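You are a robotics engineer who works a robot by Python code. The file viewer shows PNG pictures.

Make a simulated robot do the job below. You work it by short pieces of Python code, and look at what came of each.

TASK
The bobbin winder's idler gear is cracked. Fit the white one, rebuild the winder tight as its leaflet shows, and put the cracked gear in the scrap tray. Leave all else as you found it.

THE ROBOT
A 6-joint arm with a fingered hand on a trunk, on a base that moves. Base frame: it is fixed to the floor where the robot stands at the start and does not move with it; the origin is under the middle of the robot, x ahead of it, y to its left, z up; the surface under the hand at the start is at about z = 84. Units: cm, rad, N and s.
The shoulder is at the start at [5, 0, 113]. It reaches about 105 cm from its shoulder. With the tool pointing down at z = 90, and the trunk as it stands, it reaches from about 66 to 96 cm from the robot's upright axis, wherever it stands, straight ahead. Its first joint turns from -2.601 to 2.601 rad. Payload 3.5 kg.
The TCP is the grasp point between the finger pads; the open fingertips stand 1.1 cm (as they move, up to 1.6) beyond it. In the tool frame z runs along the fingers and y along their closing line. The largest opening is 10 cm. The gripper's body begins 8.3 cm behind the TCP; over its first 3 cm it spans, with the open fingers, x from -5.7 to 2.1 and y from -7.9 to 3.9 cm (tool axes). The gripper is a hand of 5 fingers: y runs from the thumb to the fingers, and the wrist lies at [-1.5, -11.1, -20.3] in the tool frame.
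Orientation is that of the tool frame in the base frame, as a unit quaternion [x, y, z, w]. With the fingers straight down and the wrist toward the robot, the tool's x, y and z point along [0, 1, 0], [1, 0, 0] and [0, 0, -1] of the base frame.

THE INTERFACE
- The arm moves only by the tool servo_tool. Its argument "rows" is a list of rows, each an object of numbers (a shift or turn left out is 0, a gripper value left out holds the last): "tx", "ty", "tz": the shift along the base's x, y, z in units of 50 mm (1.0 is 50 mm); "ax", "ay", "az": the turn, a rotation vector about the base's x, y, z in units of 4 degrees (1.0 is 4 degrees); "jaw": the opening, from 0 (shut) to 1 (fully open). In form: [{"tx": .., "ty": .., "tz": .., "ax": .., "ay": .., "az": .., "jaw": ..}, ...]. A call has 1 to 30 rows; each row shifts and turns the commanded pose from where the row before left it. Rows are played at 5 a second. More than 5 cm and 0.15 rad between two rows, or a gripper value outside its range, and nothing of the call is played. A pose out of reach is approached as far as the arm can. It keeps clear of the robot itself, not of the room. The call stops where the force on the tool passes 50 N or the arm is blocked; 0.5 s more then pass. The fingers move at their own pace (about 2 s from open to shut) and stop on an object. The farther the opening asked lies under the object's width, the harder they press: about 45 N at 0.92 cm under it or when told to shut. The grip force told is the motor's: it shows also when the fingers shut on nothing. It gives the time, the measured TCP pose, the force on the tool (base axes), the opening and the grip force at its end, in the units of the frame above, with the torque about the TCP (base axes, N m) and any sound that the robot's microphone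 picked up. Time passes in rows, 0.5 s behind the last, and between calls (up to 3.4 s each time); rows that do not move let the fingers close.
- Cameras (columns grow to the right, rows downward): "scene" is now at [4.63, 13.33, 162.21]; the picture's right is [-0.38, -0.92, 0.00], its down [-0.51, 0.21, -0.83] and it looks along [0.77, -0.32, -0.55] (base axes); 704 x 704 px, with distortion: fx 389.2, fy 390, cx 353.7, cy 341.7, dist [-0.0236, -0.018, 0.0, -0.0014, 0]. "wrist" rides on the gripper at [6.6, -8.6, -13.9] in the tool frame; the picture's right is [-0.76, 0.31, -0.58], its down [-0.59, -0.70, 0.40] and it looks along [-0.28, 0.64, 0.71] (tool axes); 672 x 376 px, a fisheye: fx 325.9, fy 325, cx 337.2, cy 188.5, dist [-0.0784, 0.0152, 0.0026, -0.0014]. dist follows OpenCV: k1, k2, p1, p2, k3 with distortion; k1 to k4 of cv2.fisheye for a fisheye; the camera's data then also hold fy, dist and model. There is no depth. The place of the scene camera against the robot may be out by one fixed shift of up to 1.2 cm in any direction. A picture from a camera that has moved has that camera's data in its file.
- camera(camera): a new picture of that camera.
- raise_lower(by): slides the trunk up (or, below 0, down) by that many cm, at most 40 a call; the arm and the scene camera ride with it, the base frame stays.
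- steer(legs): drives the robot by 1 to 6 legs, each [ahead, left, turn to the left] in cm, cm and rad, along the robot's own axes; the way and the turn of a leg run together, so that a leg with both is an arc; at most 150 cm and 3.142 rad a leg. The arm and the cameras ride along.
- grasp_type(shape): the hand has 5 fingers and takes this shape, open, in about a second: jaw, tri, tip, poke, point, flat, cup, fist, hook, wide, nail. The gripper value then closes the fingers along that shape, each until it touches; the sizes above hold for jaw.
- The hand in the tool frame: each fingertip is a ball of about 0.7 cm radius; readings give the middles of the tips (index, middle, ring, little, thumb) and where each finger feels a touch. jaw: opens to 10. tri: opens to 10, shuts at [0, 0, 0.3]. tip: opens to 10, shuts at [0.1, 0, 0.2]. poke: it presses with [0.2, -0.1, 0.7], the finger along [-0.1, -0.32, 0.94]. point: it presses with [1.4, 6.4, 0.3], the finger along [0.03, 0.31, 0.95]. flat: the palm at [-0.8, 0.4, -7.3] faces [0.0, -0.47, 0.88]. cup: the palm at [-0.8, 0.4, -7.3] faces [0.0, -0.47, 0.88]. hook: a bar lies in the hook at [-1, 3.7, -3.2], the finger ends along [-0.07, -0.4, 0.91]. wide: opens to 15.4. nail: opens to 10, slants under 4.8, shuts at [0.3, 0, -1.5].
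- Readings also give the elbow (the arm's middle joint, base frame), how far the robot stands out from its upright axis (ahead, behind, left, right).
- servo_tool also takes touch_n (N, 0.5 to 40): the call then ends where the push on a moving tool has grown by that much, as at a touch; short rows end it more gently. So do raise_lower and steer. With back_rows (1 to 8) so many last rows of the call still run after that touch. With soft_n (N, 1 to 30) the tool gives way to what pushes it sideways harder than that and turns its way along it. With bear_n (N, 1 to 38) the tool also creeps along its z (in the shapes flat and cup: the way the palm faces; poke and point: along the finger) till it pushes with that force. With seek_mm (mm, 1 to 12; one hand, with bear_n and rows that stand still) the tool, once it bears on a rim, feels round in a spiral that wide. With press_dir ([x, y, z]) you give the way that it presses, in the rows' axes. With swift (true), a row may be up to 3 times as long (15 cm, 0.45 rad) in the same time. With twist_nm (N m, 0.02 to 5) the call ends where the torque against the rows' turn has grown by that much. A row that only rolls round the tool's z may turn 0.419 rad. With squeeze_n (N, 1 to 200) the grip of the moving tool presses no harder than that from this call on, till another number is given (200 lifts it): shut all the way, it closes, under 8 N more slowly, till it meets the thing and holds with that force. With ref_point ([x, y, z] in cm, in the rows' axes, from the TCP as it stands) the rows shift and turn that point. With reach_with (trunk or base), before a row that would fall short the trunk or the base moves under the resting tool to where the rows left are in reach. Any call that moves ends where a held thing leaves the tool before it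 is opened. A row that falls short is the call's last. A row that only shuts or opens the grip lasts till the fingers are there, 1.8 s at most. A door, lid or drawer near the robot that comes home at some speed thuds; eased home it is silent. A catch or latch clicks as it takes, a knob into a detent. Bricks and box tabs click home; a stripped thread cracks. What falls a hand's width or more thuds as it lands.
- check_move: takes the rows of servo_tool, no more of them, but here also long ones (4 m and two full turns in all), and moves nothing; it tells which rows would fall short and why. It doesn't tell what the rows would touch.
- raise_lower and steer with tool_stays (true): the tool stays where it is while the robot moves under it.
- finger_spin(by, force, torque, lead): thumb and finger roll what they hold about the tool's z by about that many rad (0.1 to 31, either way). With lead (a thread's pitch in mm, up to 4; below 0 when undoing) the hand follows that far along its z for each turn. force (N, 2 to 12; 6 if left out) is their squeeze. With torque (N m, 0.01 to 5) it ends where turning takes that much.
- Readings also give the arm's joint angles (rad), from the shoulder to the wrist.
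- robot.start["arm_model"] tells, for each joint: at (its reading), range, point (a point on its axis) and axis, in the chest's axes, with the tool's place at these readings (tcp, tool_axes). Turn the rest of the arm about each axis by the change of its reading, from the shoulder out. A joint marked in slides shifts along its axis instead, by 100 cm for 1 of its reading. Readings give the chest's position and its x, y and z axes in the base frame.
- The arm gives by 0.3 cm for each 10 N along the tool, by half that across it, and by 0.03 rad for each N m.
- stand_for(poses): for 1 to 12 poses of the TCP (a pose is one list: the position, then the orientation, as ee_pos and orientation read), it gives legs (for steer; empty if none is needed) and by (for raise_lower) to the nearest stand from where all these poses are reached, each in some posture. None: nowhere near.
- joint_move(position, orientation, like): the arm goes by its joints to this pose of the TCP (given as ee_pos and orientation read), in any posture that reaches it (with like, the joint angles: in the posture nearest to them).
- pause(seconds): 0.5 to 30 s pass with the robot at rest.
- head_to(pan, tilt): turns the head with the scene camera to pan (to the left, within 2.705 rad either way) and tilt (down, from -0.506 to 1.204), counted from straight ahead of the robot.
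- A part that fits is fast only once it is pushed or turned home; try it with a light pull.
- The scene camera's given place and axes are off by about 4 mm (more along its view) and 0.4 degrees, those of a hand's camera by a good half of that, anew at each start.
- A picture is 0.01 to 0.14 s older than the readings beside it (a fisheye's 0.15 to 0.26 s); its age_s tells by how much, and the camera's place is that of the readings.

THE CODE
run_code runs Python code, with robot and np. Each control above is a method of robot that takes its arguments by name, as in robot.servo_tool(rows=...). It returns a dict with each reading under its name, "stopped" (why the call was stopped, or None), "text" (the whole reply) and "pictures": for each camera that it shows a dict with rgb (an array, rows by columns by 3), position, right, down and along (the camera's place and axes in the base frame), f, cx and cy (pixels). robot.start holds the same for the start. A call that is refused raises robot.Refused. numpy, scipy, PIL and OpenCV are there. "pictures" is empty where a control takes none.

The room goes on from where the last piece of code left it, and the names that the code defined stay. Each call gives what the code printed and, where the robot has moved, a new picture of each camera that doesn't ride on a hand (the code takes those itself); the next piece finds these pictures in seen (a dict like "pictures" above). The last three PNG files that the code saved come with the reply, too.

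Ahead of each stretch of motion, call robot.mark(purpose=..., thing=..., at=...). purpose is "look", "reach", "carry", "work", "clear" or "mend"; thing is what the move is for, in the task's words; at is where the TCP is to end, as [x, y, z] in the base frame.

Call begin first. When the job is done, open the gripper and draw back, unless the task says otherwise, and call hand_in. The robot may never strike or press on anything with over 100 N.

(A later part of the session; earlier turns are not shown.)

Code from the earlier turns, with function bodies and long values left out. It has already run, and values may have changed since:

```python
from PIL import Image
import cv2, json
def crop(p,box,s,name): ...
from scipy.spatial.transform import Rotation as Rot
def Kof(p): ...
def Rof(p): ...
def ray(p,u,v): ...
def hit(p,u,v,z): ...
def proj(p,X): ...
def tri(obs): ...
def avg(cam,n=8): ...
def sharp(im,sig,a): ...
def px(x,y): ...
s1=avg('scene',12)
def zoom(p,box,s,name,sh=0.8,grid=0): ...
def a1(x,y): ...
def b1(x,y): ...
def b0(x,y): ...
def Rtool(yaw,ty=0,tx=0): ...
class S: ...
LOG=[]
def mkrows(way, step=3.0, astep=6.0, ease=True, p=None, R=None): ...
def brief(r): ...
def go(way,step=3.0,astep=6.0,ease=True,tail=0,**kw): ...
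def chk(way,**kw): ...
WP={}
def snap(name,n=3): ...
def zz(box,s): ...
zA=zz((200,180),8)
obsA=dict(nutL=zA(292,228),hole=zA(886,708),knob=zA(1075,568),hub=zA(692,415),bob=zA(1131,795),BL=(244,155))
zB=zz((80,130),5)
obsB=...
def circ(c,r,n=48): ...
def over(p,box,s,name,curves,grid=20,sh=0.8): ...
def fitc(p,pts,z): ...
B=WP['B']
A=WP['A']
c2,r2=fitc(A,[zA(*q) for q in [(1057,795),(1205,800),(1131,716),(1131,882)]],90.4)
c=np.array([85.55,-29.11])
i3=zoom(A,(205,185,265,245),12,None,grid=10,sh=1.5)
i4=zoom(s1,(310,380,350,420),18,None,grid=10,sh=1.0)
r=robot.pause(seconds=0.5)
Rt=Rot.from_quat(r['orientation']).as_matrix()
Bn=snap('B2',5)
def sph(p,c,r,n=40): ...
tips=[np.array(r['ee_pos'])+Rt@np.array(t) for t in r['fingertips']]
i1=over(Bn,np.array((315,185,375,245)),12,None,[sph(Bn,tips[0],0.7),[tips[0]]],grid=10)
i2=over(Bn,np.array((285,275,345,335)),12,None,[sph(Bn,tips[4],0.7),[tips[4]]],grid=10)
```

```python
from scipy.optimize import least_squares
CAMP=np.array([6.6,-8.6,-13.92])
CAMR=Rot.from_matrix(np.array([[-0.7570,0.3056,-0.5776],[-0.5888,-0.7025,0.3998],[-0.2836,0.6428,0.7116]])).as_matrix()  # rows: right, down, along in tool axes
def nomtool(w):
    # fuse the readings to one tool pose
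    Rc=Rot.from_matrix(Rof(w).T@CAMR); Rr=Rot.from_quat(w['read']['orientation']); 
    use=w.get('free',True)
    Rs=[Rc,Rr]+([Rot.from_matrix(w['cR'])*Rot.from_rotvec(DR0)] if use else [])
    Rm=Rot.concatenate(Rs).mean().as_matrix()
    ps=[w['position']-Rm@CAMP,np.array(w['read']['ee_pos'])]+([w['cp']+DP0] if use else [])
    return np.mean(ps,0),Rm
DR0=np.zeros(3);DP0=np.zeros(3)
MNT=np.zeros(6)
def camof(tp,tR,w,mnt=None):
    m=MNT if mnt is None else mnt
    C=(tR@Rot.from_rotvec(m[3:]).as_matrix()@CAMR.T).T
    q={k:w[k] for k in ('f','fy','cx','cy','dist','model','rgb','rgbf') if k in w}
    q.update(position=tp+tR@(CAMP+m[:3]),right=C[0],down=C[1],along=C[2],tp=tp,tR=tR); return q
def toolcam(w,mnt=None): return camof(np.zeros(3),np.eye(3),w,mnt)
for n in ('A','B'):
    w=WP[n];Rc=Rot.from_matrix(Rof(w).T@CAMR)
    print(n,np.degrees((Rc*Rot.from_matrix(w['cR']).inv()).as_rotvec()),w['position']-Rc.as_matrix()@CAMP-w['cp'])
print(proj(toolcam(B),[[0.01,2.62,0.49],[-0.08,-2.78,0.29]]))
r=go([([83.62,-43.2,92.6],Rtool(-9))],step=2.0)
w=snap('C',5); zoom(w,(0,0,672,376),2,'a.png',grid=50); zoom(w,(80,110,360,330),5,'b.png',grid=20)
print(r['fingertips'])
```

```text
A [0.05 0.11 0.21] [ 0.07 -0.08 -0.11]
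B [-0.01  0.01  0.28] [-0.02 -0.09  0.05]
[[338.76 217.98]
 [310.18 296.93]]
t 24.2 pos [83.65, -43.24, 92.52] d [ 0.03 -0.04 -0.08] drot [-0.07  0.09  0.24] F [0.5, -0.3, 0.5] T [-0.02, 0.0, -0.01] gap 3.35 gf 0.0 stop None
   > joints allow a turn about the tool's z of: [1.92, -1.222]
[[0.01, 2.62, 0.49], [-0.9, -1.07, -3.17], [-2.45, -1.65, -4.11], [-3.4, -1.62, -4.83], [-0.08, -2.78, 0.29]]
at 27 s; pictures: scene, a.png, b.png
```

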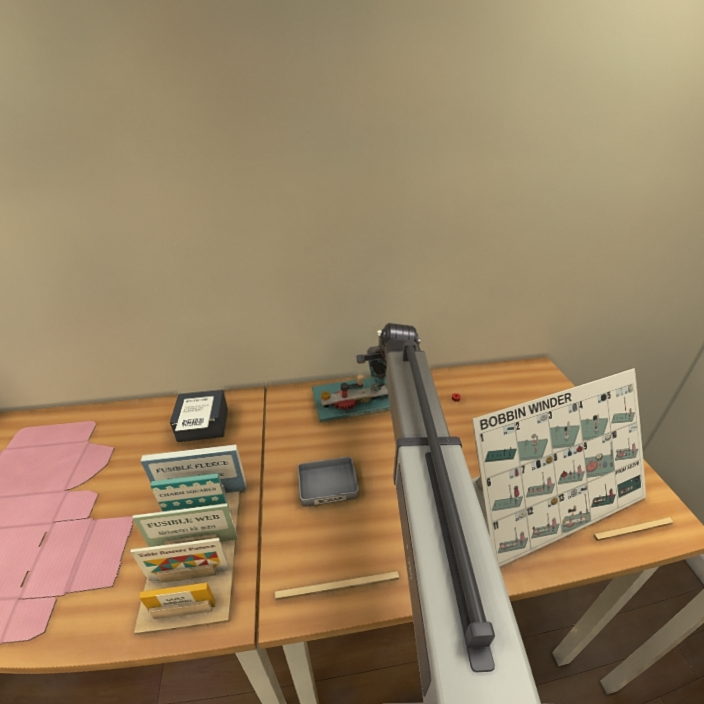

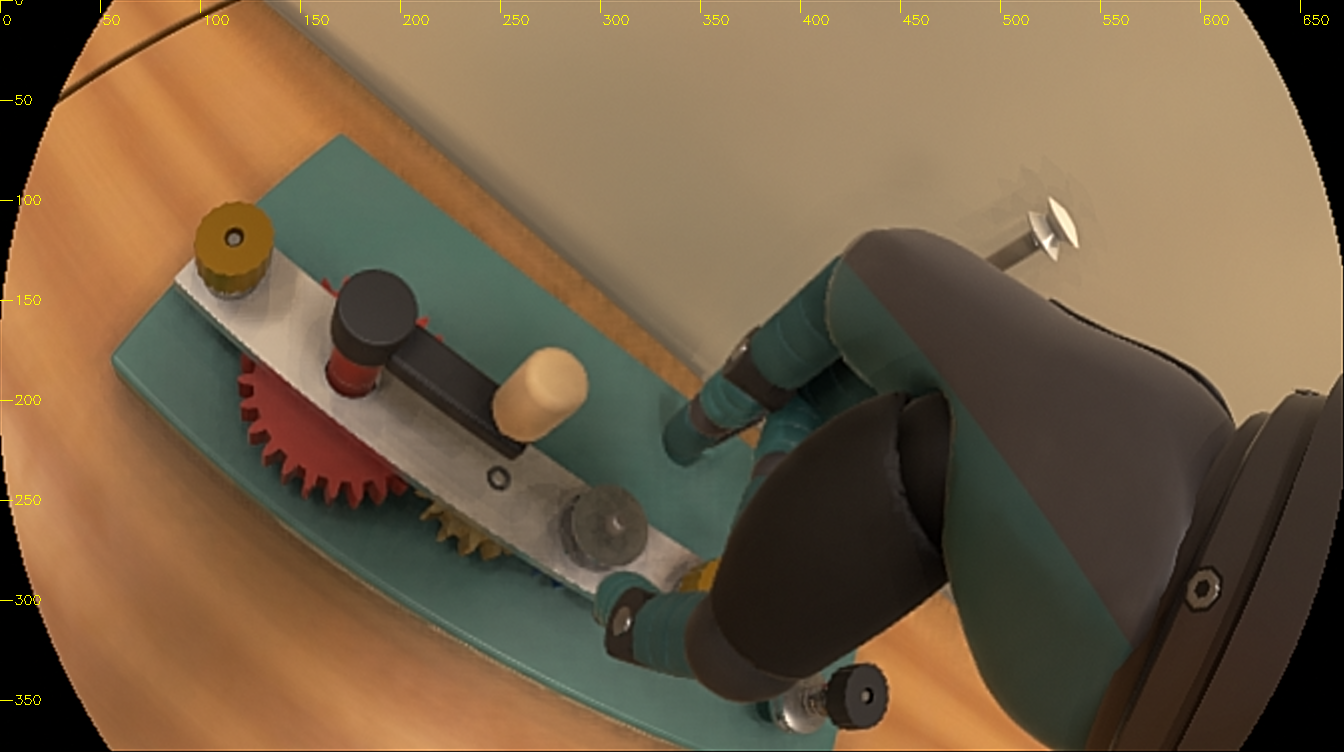

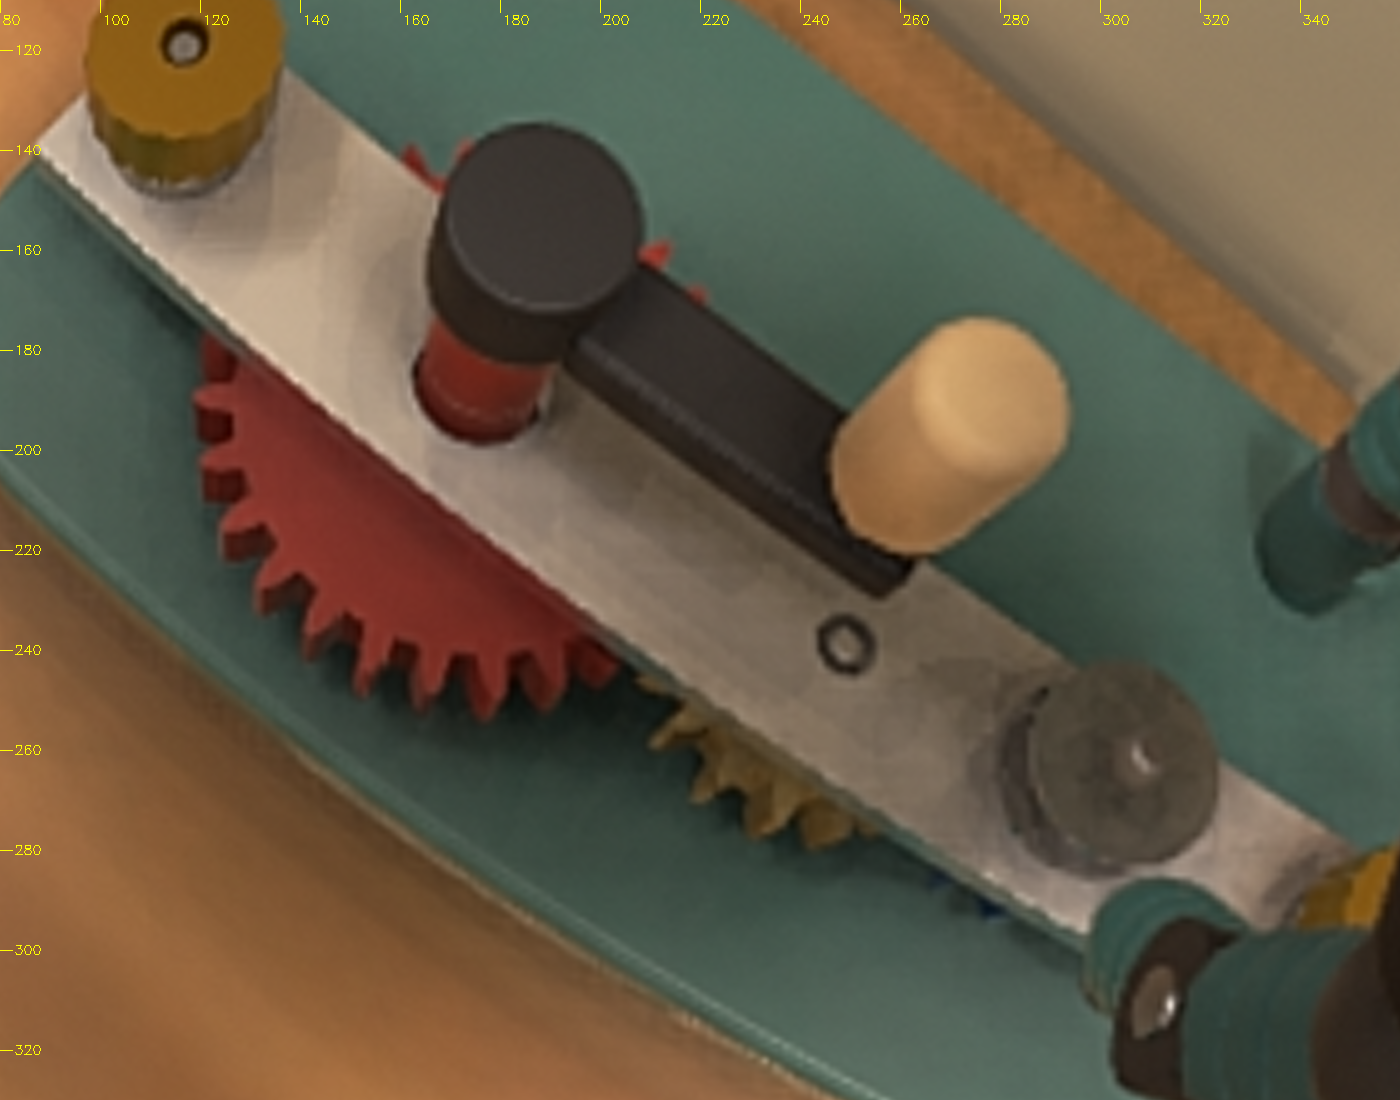

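```python
DR0=np.radians([0.0,0.07,0.25]);DP0=np.array([0,-0.05,-0.04])
def nomtool(w):
    Rc=Rot.from_matrix(Rof(w).T@CAMR); Rr=Rot.from_quat(w['read']['orientation']); 
    use=w.get('free',True)
    Rs=[Rc,Rr]+([Rot.from_rotvec(DR0)*Rot.from_matrix(w['cR'])] if use else [])
    Rm=Rot.concatenate(Rs).mean().as_matrix()
    ps=[w['position']-Rm@CAMP,np.array(w['read']['ee_pos'])]+([w['cp']+DP0] if use else [])
    return np.mean(ps,0),Rm
zC=zz((80,110),5)
OBS={'A':obsA,'B':obsB,'C':dict(nutL=zC(185,42),stud=zC(184,47),hole=zC(846,644),knob=zC(993,392),hub=zC(545,216),bob=zC(1124,764),spin=zC(1139,757),brFL=zC(35,143),BL=(171,67),FL=(55.5,179),ten=(433.5,347.5))}
OBS['A']['bob']=tuple(proj(A,[*c2,90.4])[0]); OBS['B']['bob']=tuple(proj(B,[83.49,-43.16,90.4])[0]); OBS['B']['ten']=(397.5,350.3)
TIPOBS=[([0.01,2.62,0.49],(343,217)),([-0.08,-2.78,0.29],(311,299.5))]
PTS={};POSE={}
def fproj(q,X):
    c=(Rof(q)@(np.atleast_2d(X)-q['position']).T).T; r=np.hypot(c[:,0],c[:,1]); th=np.arctan2(r,c[:,2]); k=q['dist']
    td=th*(1+k[0]*th**2+k[1]*th**4+k[2]*th**6+k[3]*th**8)
    return np.stack([q['f']*td*c[:,0]/r+q['cx'],q['fy']*td*c[:,1]/r+q['cy']],1)
def BA(tipsig=1.5,verbose=True):
    global MNT
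    names=list(OBS); pn=sorted({k for n in names for k in OBS[n] if sum(k in OBS[m] for m in names)>1})
    nom={n:nomtool(WP[n]) for n in names}
    X0=[tri([(camof(*nom[n],WP[n]),*OBS[n][k]) for n in names if k in OBS[n]])[0] for k in pn]
    def unpack(x): return x[:6],x[6:6+6*len(names)].reshape(-1,6),x[6+6*len(names):].reshape(-1,3)
    def res(x,ret=False):
        m,ps,X=unpack(x);out=[m[:3]/0.15,m[3:]/np.radians(0.17)];rep={}
        for n,e in zip(names,ps):
            out+=[e[:3]/0.045,e[3:]/np.radians(0.07)]
            q=camof(nom[n][0]+e[:3],Rot.from_rotvec(e[3:]).as_matrix()@nom[n][1],WP[n],m); POSE[n]=q
            ks=[k for k in OBS[n] if k in pn]
            if ks:
                d=fproj(q,X[[pn.index(k) for k in ks]])-np.array([OBS[n][k] for k in ks]); out.append(d.ravel()/0.4); rep[n]=(np.sqrt((d**2).mean()),ks[np.argmax(np.abs(d).max(1))],np.abs(d).max())
        tc=toolcam(B,m)
        for t,uv in TIPOBS: out.append((fproj(tc,np.array(t))[0]-uv)/tipsig)
        return rep if ret else np.concatenate(out)
    s=least_squares(res,np.concatenate([np.zeros(6+6*len(names)),np.ravel(X0)]),loss='soft_l1',f_scale=2.0,x_scale='jac')
    rep=res(s.x,True);m,ps,X=unpack(s.x);MNT=m.copy()
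    for k,x in zip(pn,X): PTS[k]=x
    if verbose:
        print('mount',m[:3],np.degrees(m[3:]))
        for n,e in zip(names,ps): print(n,e[:3],np.degrees(e[3:]),'rms %.2f worst %s %.2f'%rep[n])
        for k in pn: print(k,PTS[k])
BA()
```

```text
mount [0.06 0.09 0.08] [0.2  0.09 0.07]
A [-0.04  0.   -0.03] [ 0.03  0.02 -0.06] rms 0.48 worst brFL 1.37
B [0.01 0.01 0.02] [-0.01  0.01 -0.  ] rms 0.17 worst BL 0.46
C [ 0.03 -0.01  0.  ] [-0.    0.    0.05] rms 0.23 worst BL 0.47
BL [ 95.35 -27.81  85.87]
FL [ 81.65 -25.75  85.84]
bob [ 83.53 -43.05  90.16]
brFL [ 84.3  -27.3   88.51]
hole [ 84.1  -39.78  88.43]
hub [ 84.94 -34.24  92.35]
knob [ 84.17 -38.71  94.75]
nutL [ 85.66 -28.96  90.38]
spin [ 83.58 -43.08  90.39]
stud [ 85.66 -28.95  90.26]
ten [ 80.41 -53.8   91.56]
at 27 s; pictures: none, as the robot has not moved
```

```python
r=go([([83.62,-43.06,90.0],Rtool(-9))],step=1.2,touch_n=5)
w=snap('bob0',4); zoom(w,(250,180,390,320),8,'a.png',grid=20)
print(r['fingertips'])
```

```text
t 30.2 pos [83.61, -43.1, 89.97] d [-0.01 -0.04 -0.03] drot [-0.07  0.09  0.24] F [-0.6, -0.4, 0.7] T [0.02, 0.02, -0.01] gap 3.35 gf 0.1 stop None
   > joints allow a turn about the tool's z of: [1.92, -1.222]
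[[0.01, 2.62, 0.49], [-0.9, -1.07, -3.17], [-2.45, -1.65, -4.11], [-3.4, -1.62, -4.83], [-0.08, -2.78, 0.29]]
at 32 s; pictures: scene, a.png
```

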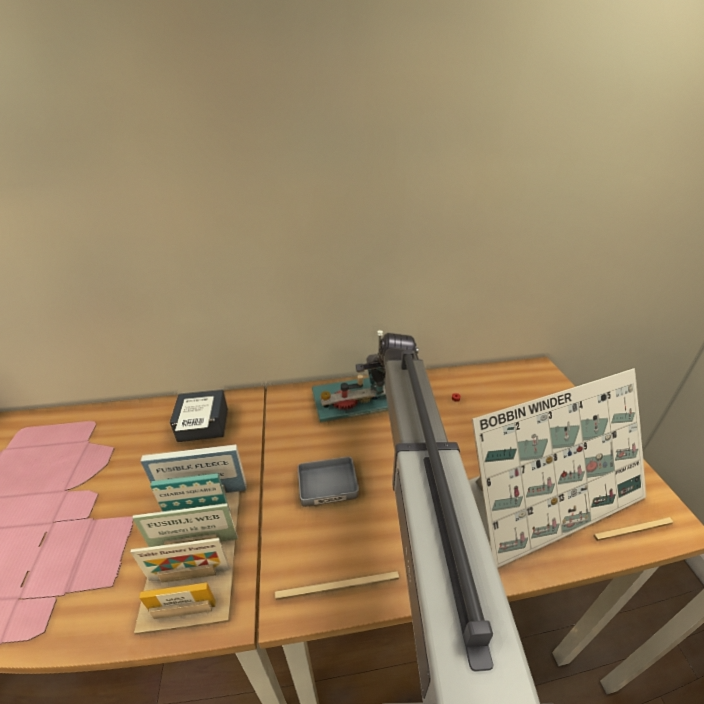

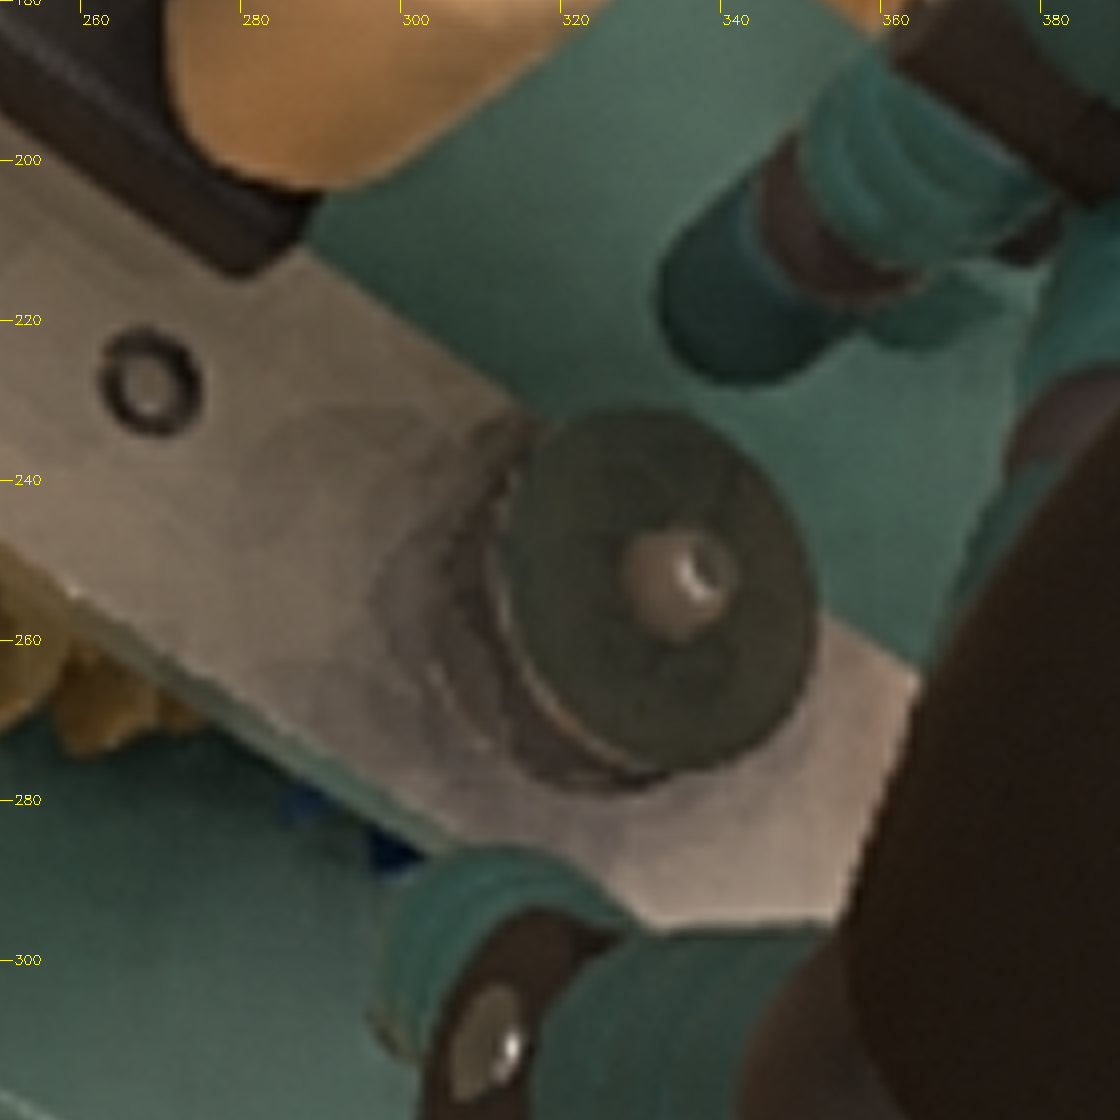

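```python
def thit(w,u,v,z):
    return hit(toolcam(w),u,v,z)
print([thit(w,332,253.6,z) for z in (-0.3,-0.1,0.1)])
def grip(j,n=3,**kw):
    r=robot.servo_tool(rows=[dict(jaw=j)]+[dict(tx=0.0)]*n,**kw); S.jaw=j;S.last=r;LOG.append(r);brief(r);print(r['fingertips']);return r
r=grip(0.0,n=2,squeeze_n=10)
w=snap('bob1',4); zoom(w,(250,180,390,320),8,'a.png',grid=20)
```

```text
[array([ 0.09, -0.25, -0.3 ]), array([-0.01, -0.13, -0.1 ]), array([-0.1, -0. ,  0.1])]
t 36.3 pos [83.61, -43.1, 89.99] d [-0.01 -0.04 -0.01] drot [0.   0.   0.24] F [0.0, -0.2, 1.1] T [0.02, -0.01, 0.03] gap 1.79 gf 10.2 stop None
   > mean force: [-0.05, -0.07, 0.19]
   > touch: [[0.11, 1.32, 0.32], -, -, -, [-0.12, -1.29, 0.27]]
   > joints allow a turn about the tool's z of: [1.92, -1.222]
[[0.0, 1.66, 0.36], [-0.75, -1.6, -4.32], [-2.3, -1.92, -5.04], [-3.18, -1.82, -5.86], [0.02, -1.79, 0.31]]
at 36 s; pictures: scene, a.png
```

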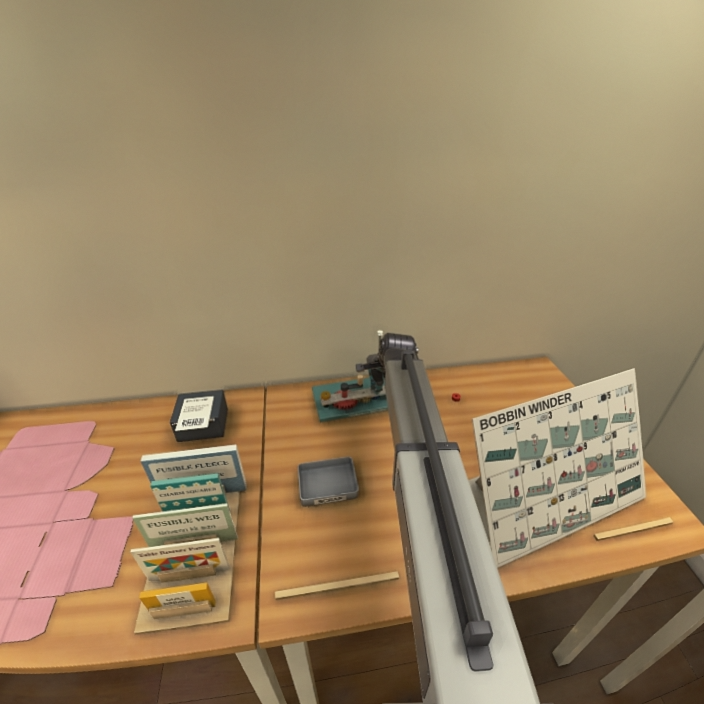

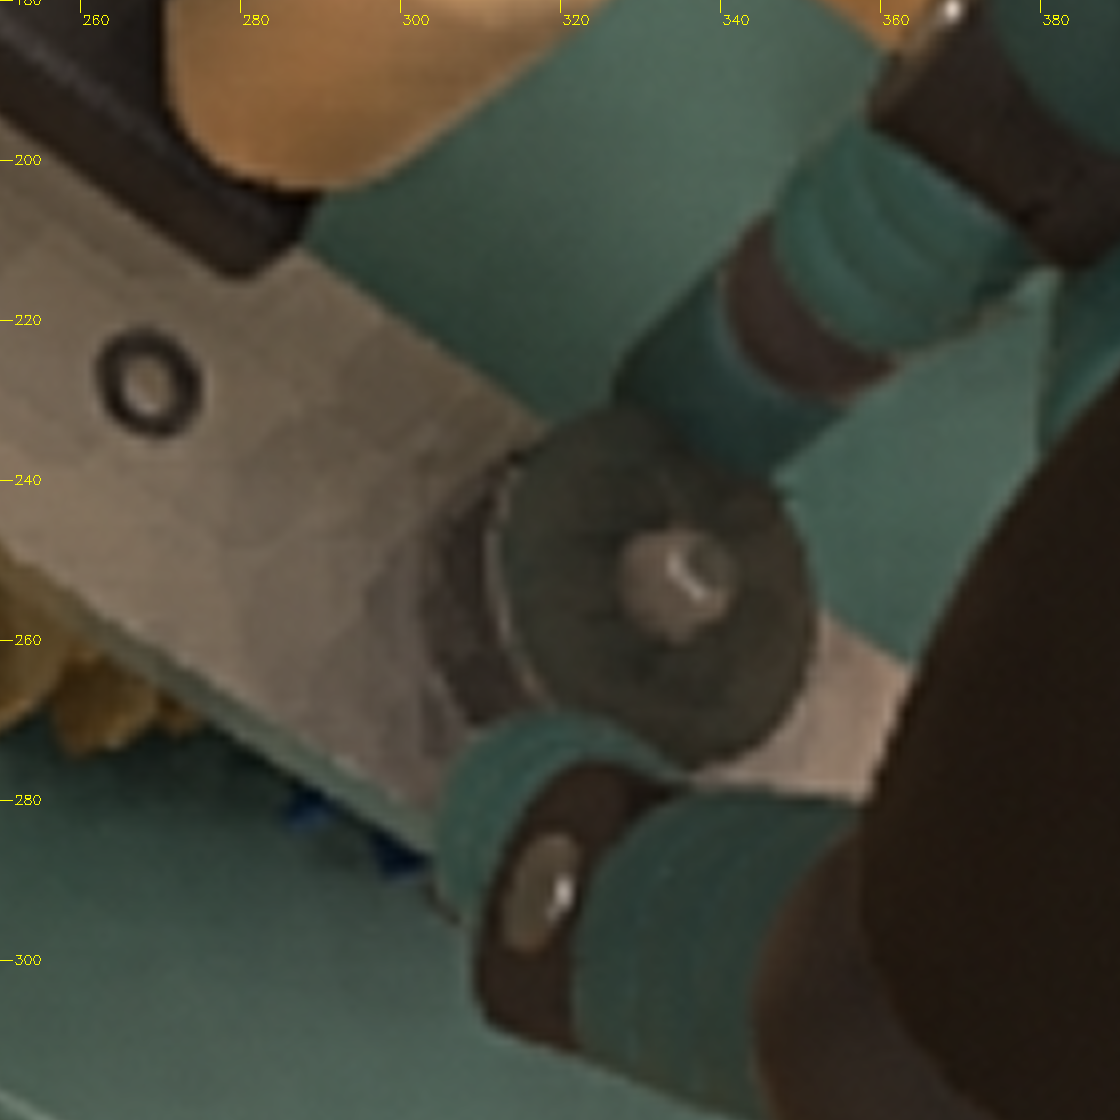

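```python
REC={}
REC['bob']=(S.p.copy(),S.R.copy())
robot.mark(purpose="carry",thing="bobbin",at=[74,-41,85.5])
r=go([(S.p+[0,0,2.0],)],step=0.35,ease=False,touch_n=9)
print(r['fingertips'])
w=snap('bob2',4); zoom(w,(250,180,390,320),8,'a.png',grid=20)
```

```text
t 37.9 pos [83.66, -43.1, 91.31] d [ 0.04 -0.04 -0.69] drot [0.   0.   0.33] F [-0.6, -0.8, 1.6] T [0.03, -0.01, -0.02] gap 0.02 gf 10.3 stop stopped in row 6: the held thing left the tool; the commanded pose is now the measured one
   > joints allow a turn about the tool's z of: [1.92, -1.222]
   > stopped in row 6: the held thing left the tool; the commanded pose is now the measured one
[[0.19, 0.64, 0.11], [-0.82, -1.45, -4.85], [-2.33, -1.86, -5.44], [-3.21, -1.73, -6.2], [0.02, -0.46, 0.13]]
at 38 s; pictures: scene, a.png
```

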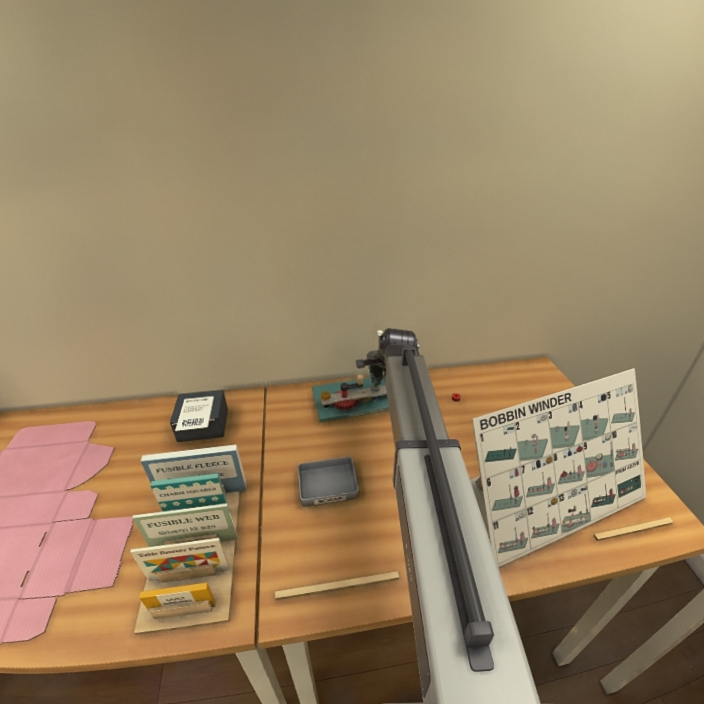

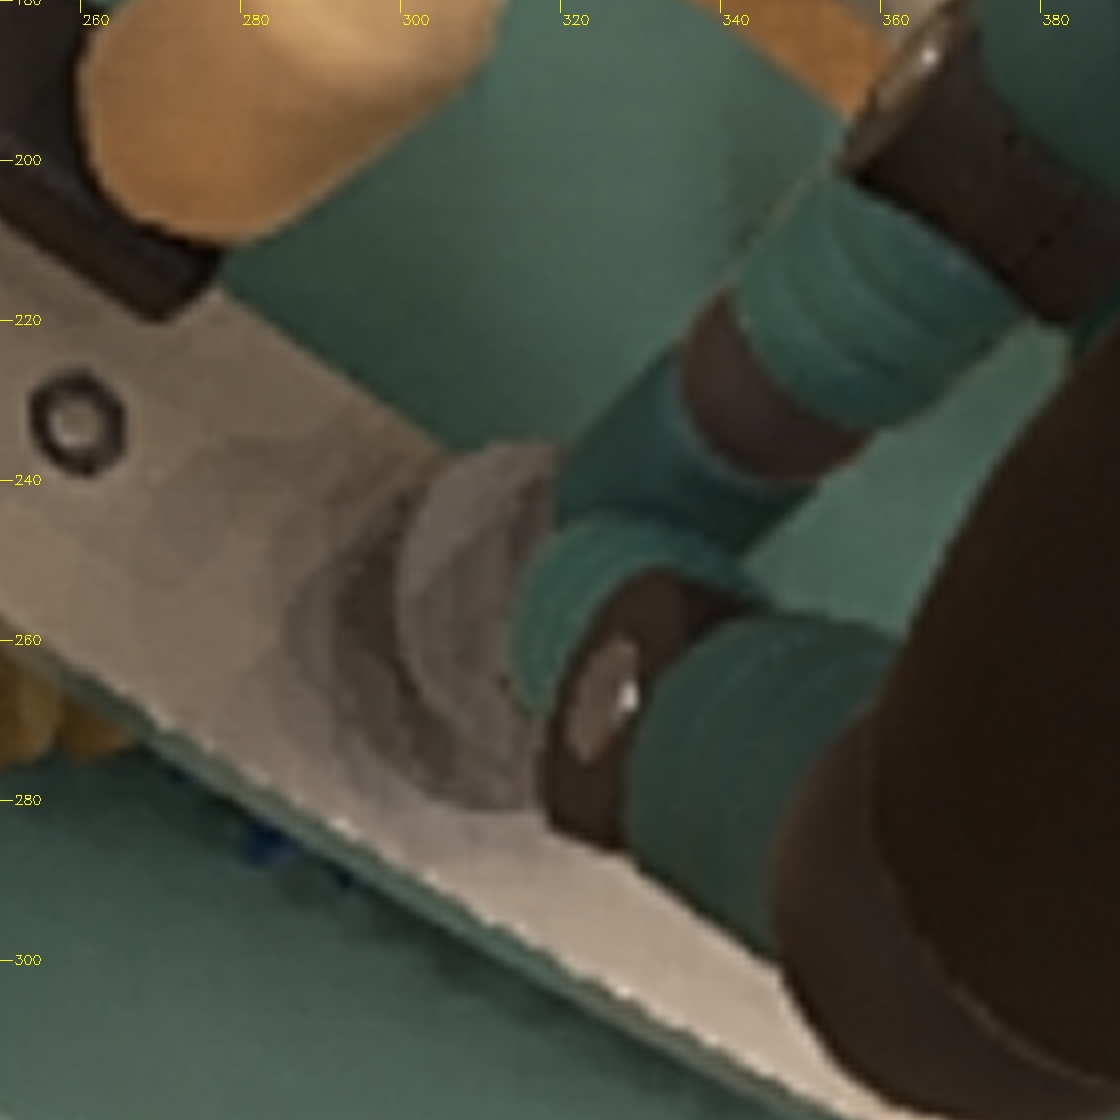

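```python
def sync(r=None,xy=0.5):
    r=r or S.last
    m=np.array(r['ee_pos'])-DP0
    S.p=np.array([S.p[0]+(m[0]-S.p[0])*xy,S.p[1]+(m[1]-S.p[1])*xy,m[2]])
sync()
robot.mark(purpose="mend",thing="bobbin",at=[83.6,-43.1,89.9])
r=grip(0.4,n=0)
w=snap('bob3',4)
r=go([([83.62,-43.06,89.92],Rtool(-9))],step=0.8,touch_n=5)
w=snap('bob4',4)
i1=zoom(WP['bob0'],(250,200,370,300),6,None,grid=20);i2=zoom(w,(250,200,370,300),6,None,grid=20)
Image.fromarray(np.hstack([i1,i2])).save('a.png')
```

```text
t 39.0 pos [83.63, -43.2, 91.16] d [-0.01 -0.14 -0.19] drot [0.   0.   0.33] F [0.5, 0.2, -0.1] T [-0.03, -0.01, -0.02] gap 3.91 gf 0.1 stop None
   > mean force: [-0.12, -0.17, 0.39]
   > joints allow a turn about the tool's z of: [1.92, -1.222]
[[-0.02, 2.71, 0.44], [-0.73, -1.24, -3.14], [-2.39, -1.78, -4.09], [-3.44, -1.61, -4.9], [-0.05, -2.75, 0.27]]
t 40.2 pos [83.72, -43.13, 89.81] d [ 0.1  -0.07 -0.11] drot [ 0.07 -0.09  0.24] F [0.8, -0.5, -0.1] T [-0.02, 0.03, 0.0] gap 3.9 gf 0.1 stop None
   > joints allow a turn about the tool's z of: [1.92, -1.222]
at 40 s; pictures: scene, a.png
```

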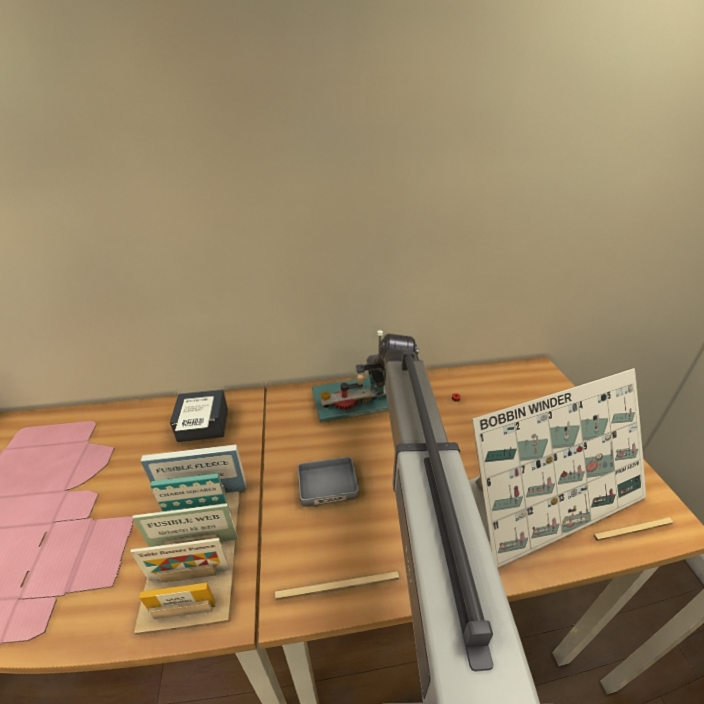

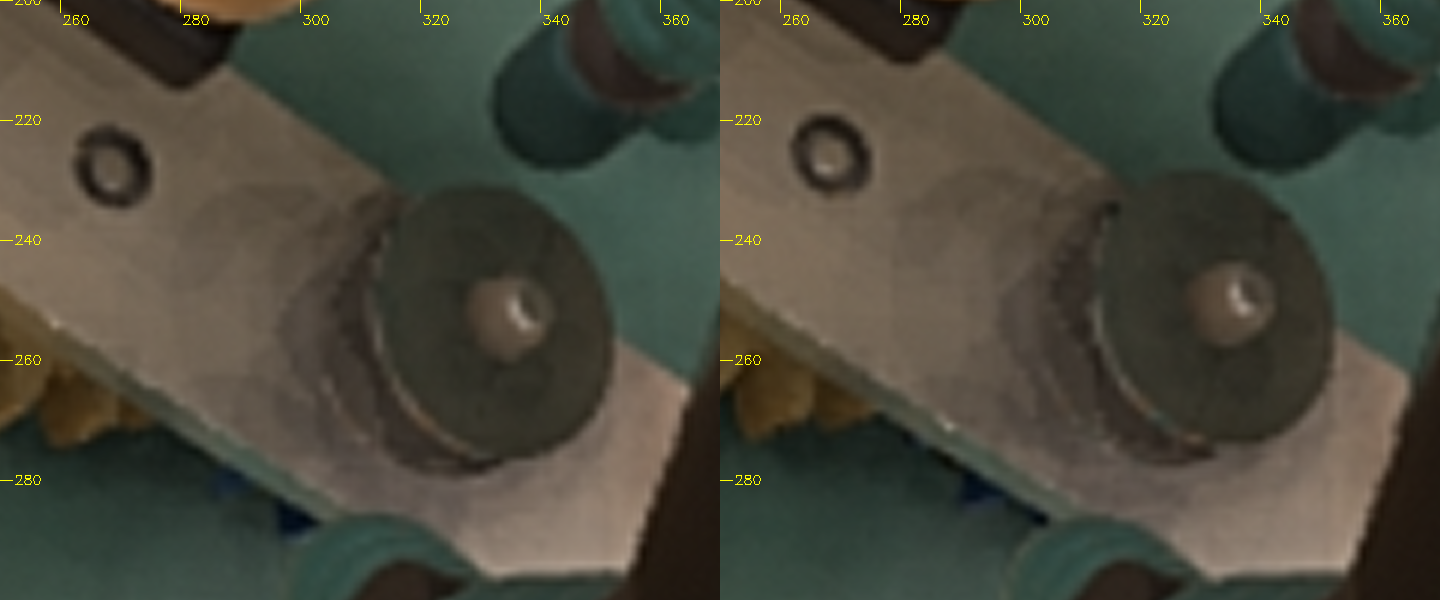

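```python
r=grip(0.0,n=2,squeeze_n=25)
w=snap('bob5',4)
REC['bob']=(S.p.copy(),S.R.copy())
robot.mark(purpose="work",thing="bobbin",at=[83.6,-43.1,92])
r=go([(S.p+[0,0,0.4],)],step=0.2,ease=False,tail=3)
print(r['fingertips'])
w=snap('bob6',4)
i1=zoom(WP['bob5'],(250,200,370,300),6,None,grid=20);i2=zoom(w,(250,200,370,300),6,None,grid=20)
Image.fromarray(np.hstack([i1,i2])).save('a.png')
```

```text
t 41.9 pos [83.72, -43.14, 89.83] d [ 0.1  -0.08 -0.09] drot [0.   0.   0.24] F [1.4, 0.1, 0.3] T [-0.03, 0.03, 0.01] gap 1.94 gf 25.0 stop None
   > mean force: [0.27, 0.16, 0.2]
   > touch: [[0.1, 1.22, 0.27], -, -, -, [-0.04, -1.03, 0.26]]
   > joints allow a turn about the tool's z of: [1.92, -1.222]
[[0.06, 1.62, 0.26], [-0.83, -1.51, -4.04], [-2.45, -1.85, -4.78], [-3.28, -1.85, -5.65], [-0.01, -1.65, 0.25]]
t 43.2 pos [83.67, -43.15, 90.21] d [ 0.05 -0.09 -0.11] drot [0.  0.  0.4] F [0.0, -0.2, 0.2] T [-0.03, 0.0, 0.0] gap 1.83 gf 25.2 stop None
   > mean force: [-0.33, -0.21, -1.39]
   > touch: [[0.12, 1.31, 0.32], -, -, -, [-0.05, -1.03, 0.18]]
   > joints allow a turn about the tool's z of: [1.92, -1.222]
   > heard: pop
[[0.1, 1.69, 0.46], [-0.74, -1.61, -4.99], [-2.3, -1.94, -5.56], [-3.19, -1.71, -6.15], [0.01, -1.46, 0.16]]
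at 43 s; pictures: scene, a.png
```

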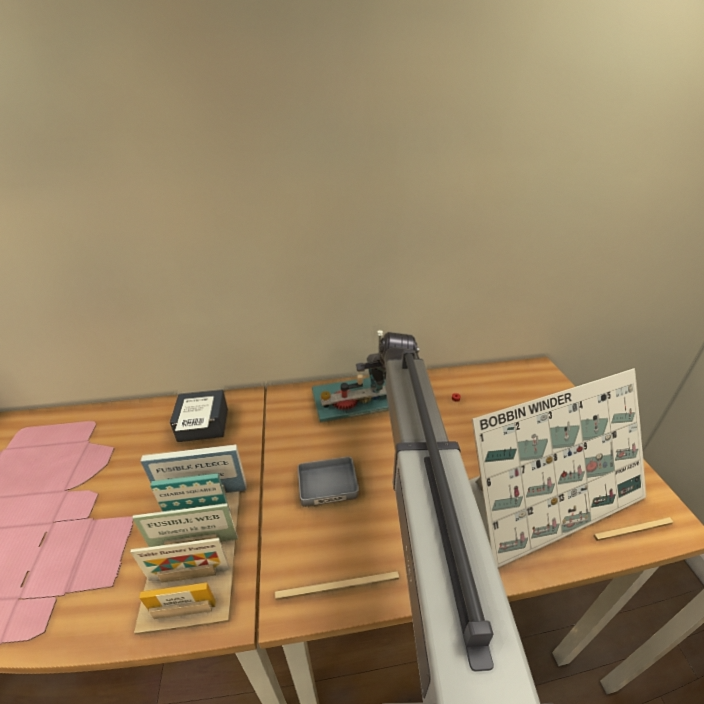

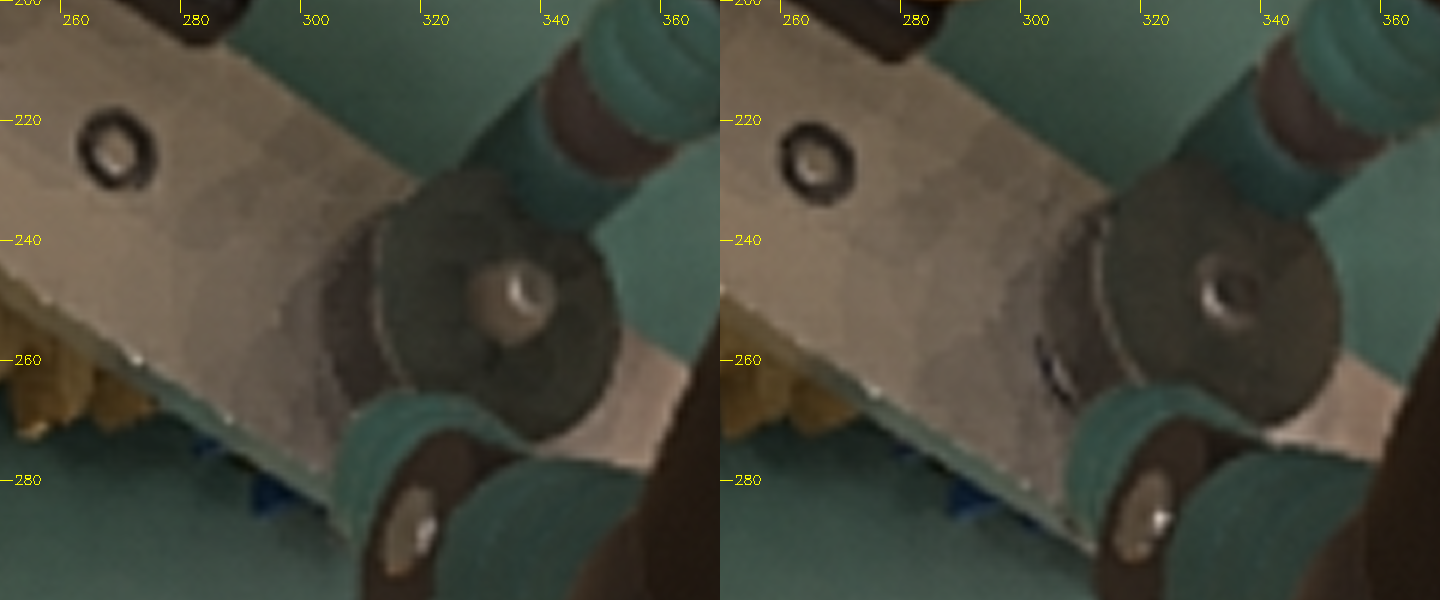

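```python
robot.mark(purpose="carry",thing="bobbin",at=[81,-19.5,85.3])
r=go([(S.p+[0,0,2.0],)],step=0.7,ease=False,squeeze_n=14)
print(r['fingertips'])
w=snap('bob7',4); zoom(w,(220,180,390,320),8,'a.png',grid=20)
```

```text
t 44.4 pos [83.68, -43.11, 92.16] d [ 0.06 -0.05 -0.16] drot [0.  0.  0.4] F [-1.4, 0.1, -0.1] T [0.0, 0.0, 0.0] gap 1.8 gf 14.5 stop None
   > touch: [[0.14, 1.41, 0.39], -, -, -, [0.02, -0.97, 0.13]]
   > joints allow a turn about the tool's z of: [1.92, -1.222]
[[0.17, 1.74, 0.4], [-0.8, -1.49, -4.9], [-2.3, -1.91, -5.52], [-3.19, -1.71, -6.15], [0.01, -1.46, 0.25]]
at 44 s; pictures: scene, a.png
```

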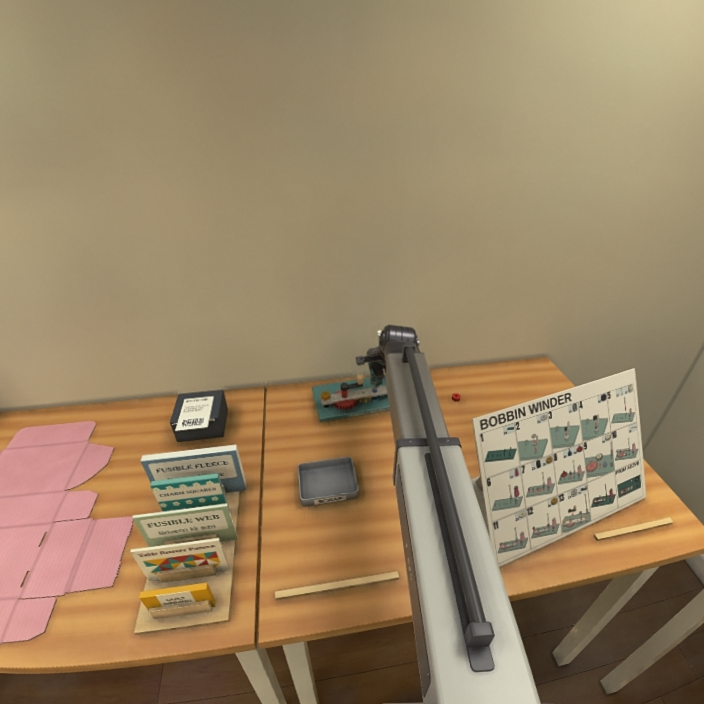

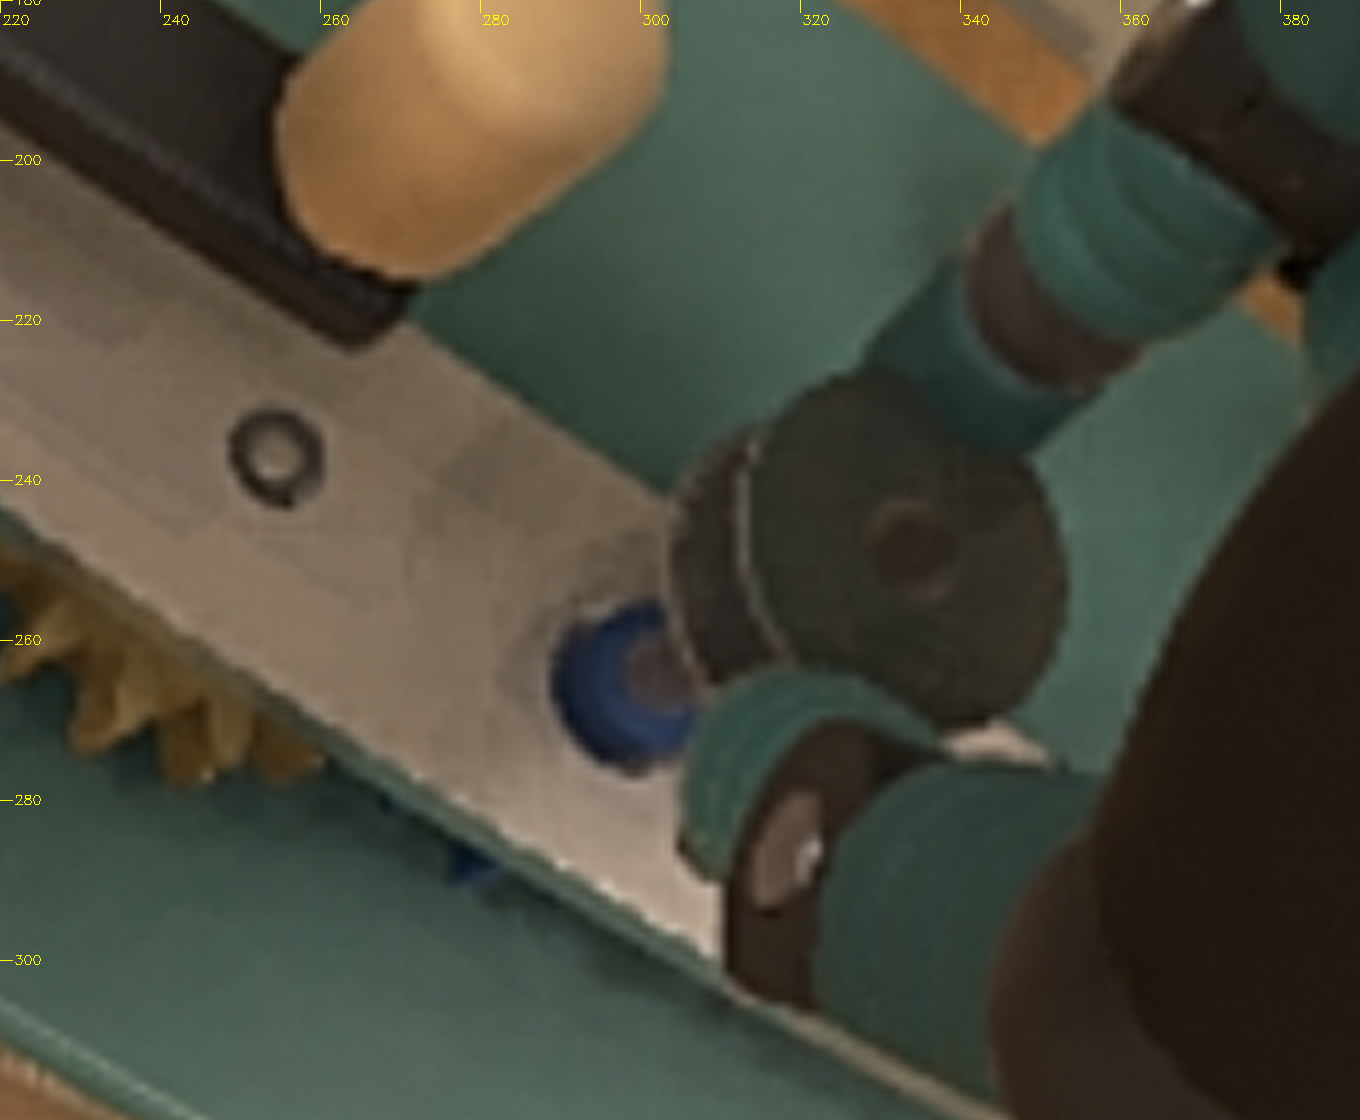

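```python
r=go([([78.5,-42,93.2],),([76.5,-37,93.2],),([77.5,-25,91.5],),([81,-19.5,87.2],)],step=3.0)
w=snap('D',3); zoom(w,(0,0,672,376),2,'a.png',grid=50)
r=go([([81,-19.5,84.4],)],step=0.25,ease=False,touch_n=2.5)
print(r['fingertips'])
w=snap('bob8',3); zoom(w,(250,180,390,320),6,'b.png',grid=20)
```

```text
t 48.0 pos [80.95, -19.53, 86.89] d [-0.05 -0.03 -0.31] drot [0.  0.  0.4] F [-1.4, -1.0, -0.6] T [0.0, 0.0, -0.01] gap 2.01 gf 14.1 stop None
   > touch: [[0.11, 1.34, 0.34], -, -, -, [0.13, -0.97, 0.19]]
   > joints allow a turn about the tool's z of: [2.269, -2.269]
t 50.5 pos [81.05, -19.75, 85.22] d [ 0.05 -0.25  0.82] drot [0.  0.  0.4] F [0.3, 0.1, -0.3] T [0.02, 0.03, -0.02] gap 2.14 gf 14.2 stop stopped in row 10: the force on the tool changed by as much as was asked; the commanded pose now lies on the row's line, as far along as the tool got
   > touch: [[-0.09, 1.25, 0.29], -, -, -, [-0.04, -1.0, 0.28]]
   > joints allow a turn about the tool's z of: [2.269, -2.269]
   > stopped in row 10: the force on the tool changed by as much as was asked; the commanded pose now lies on the row's line, as far along as the tool got
[[-0.03, 1.72, 0.43], [-0.8, -1.49, -4.9], [-2.3, -1.91, -5.52], [-3.19, -1.71, -6.15], [0.0, -1.5, 0.27]]
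at 51 s; pictures: scene, a.png, b.png
```

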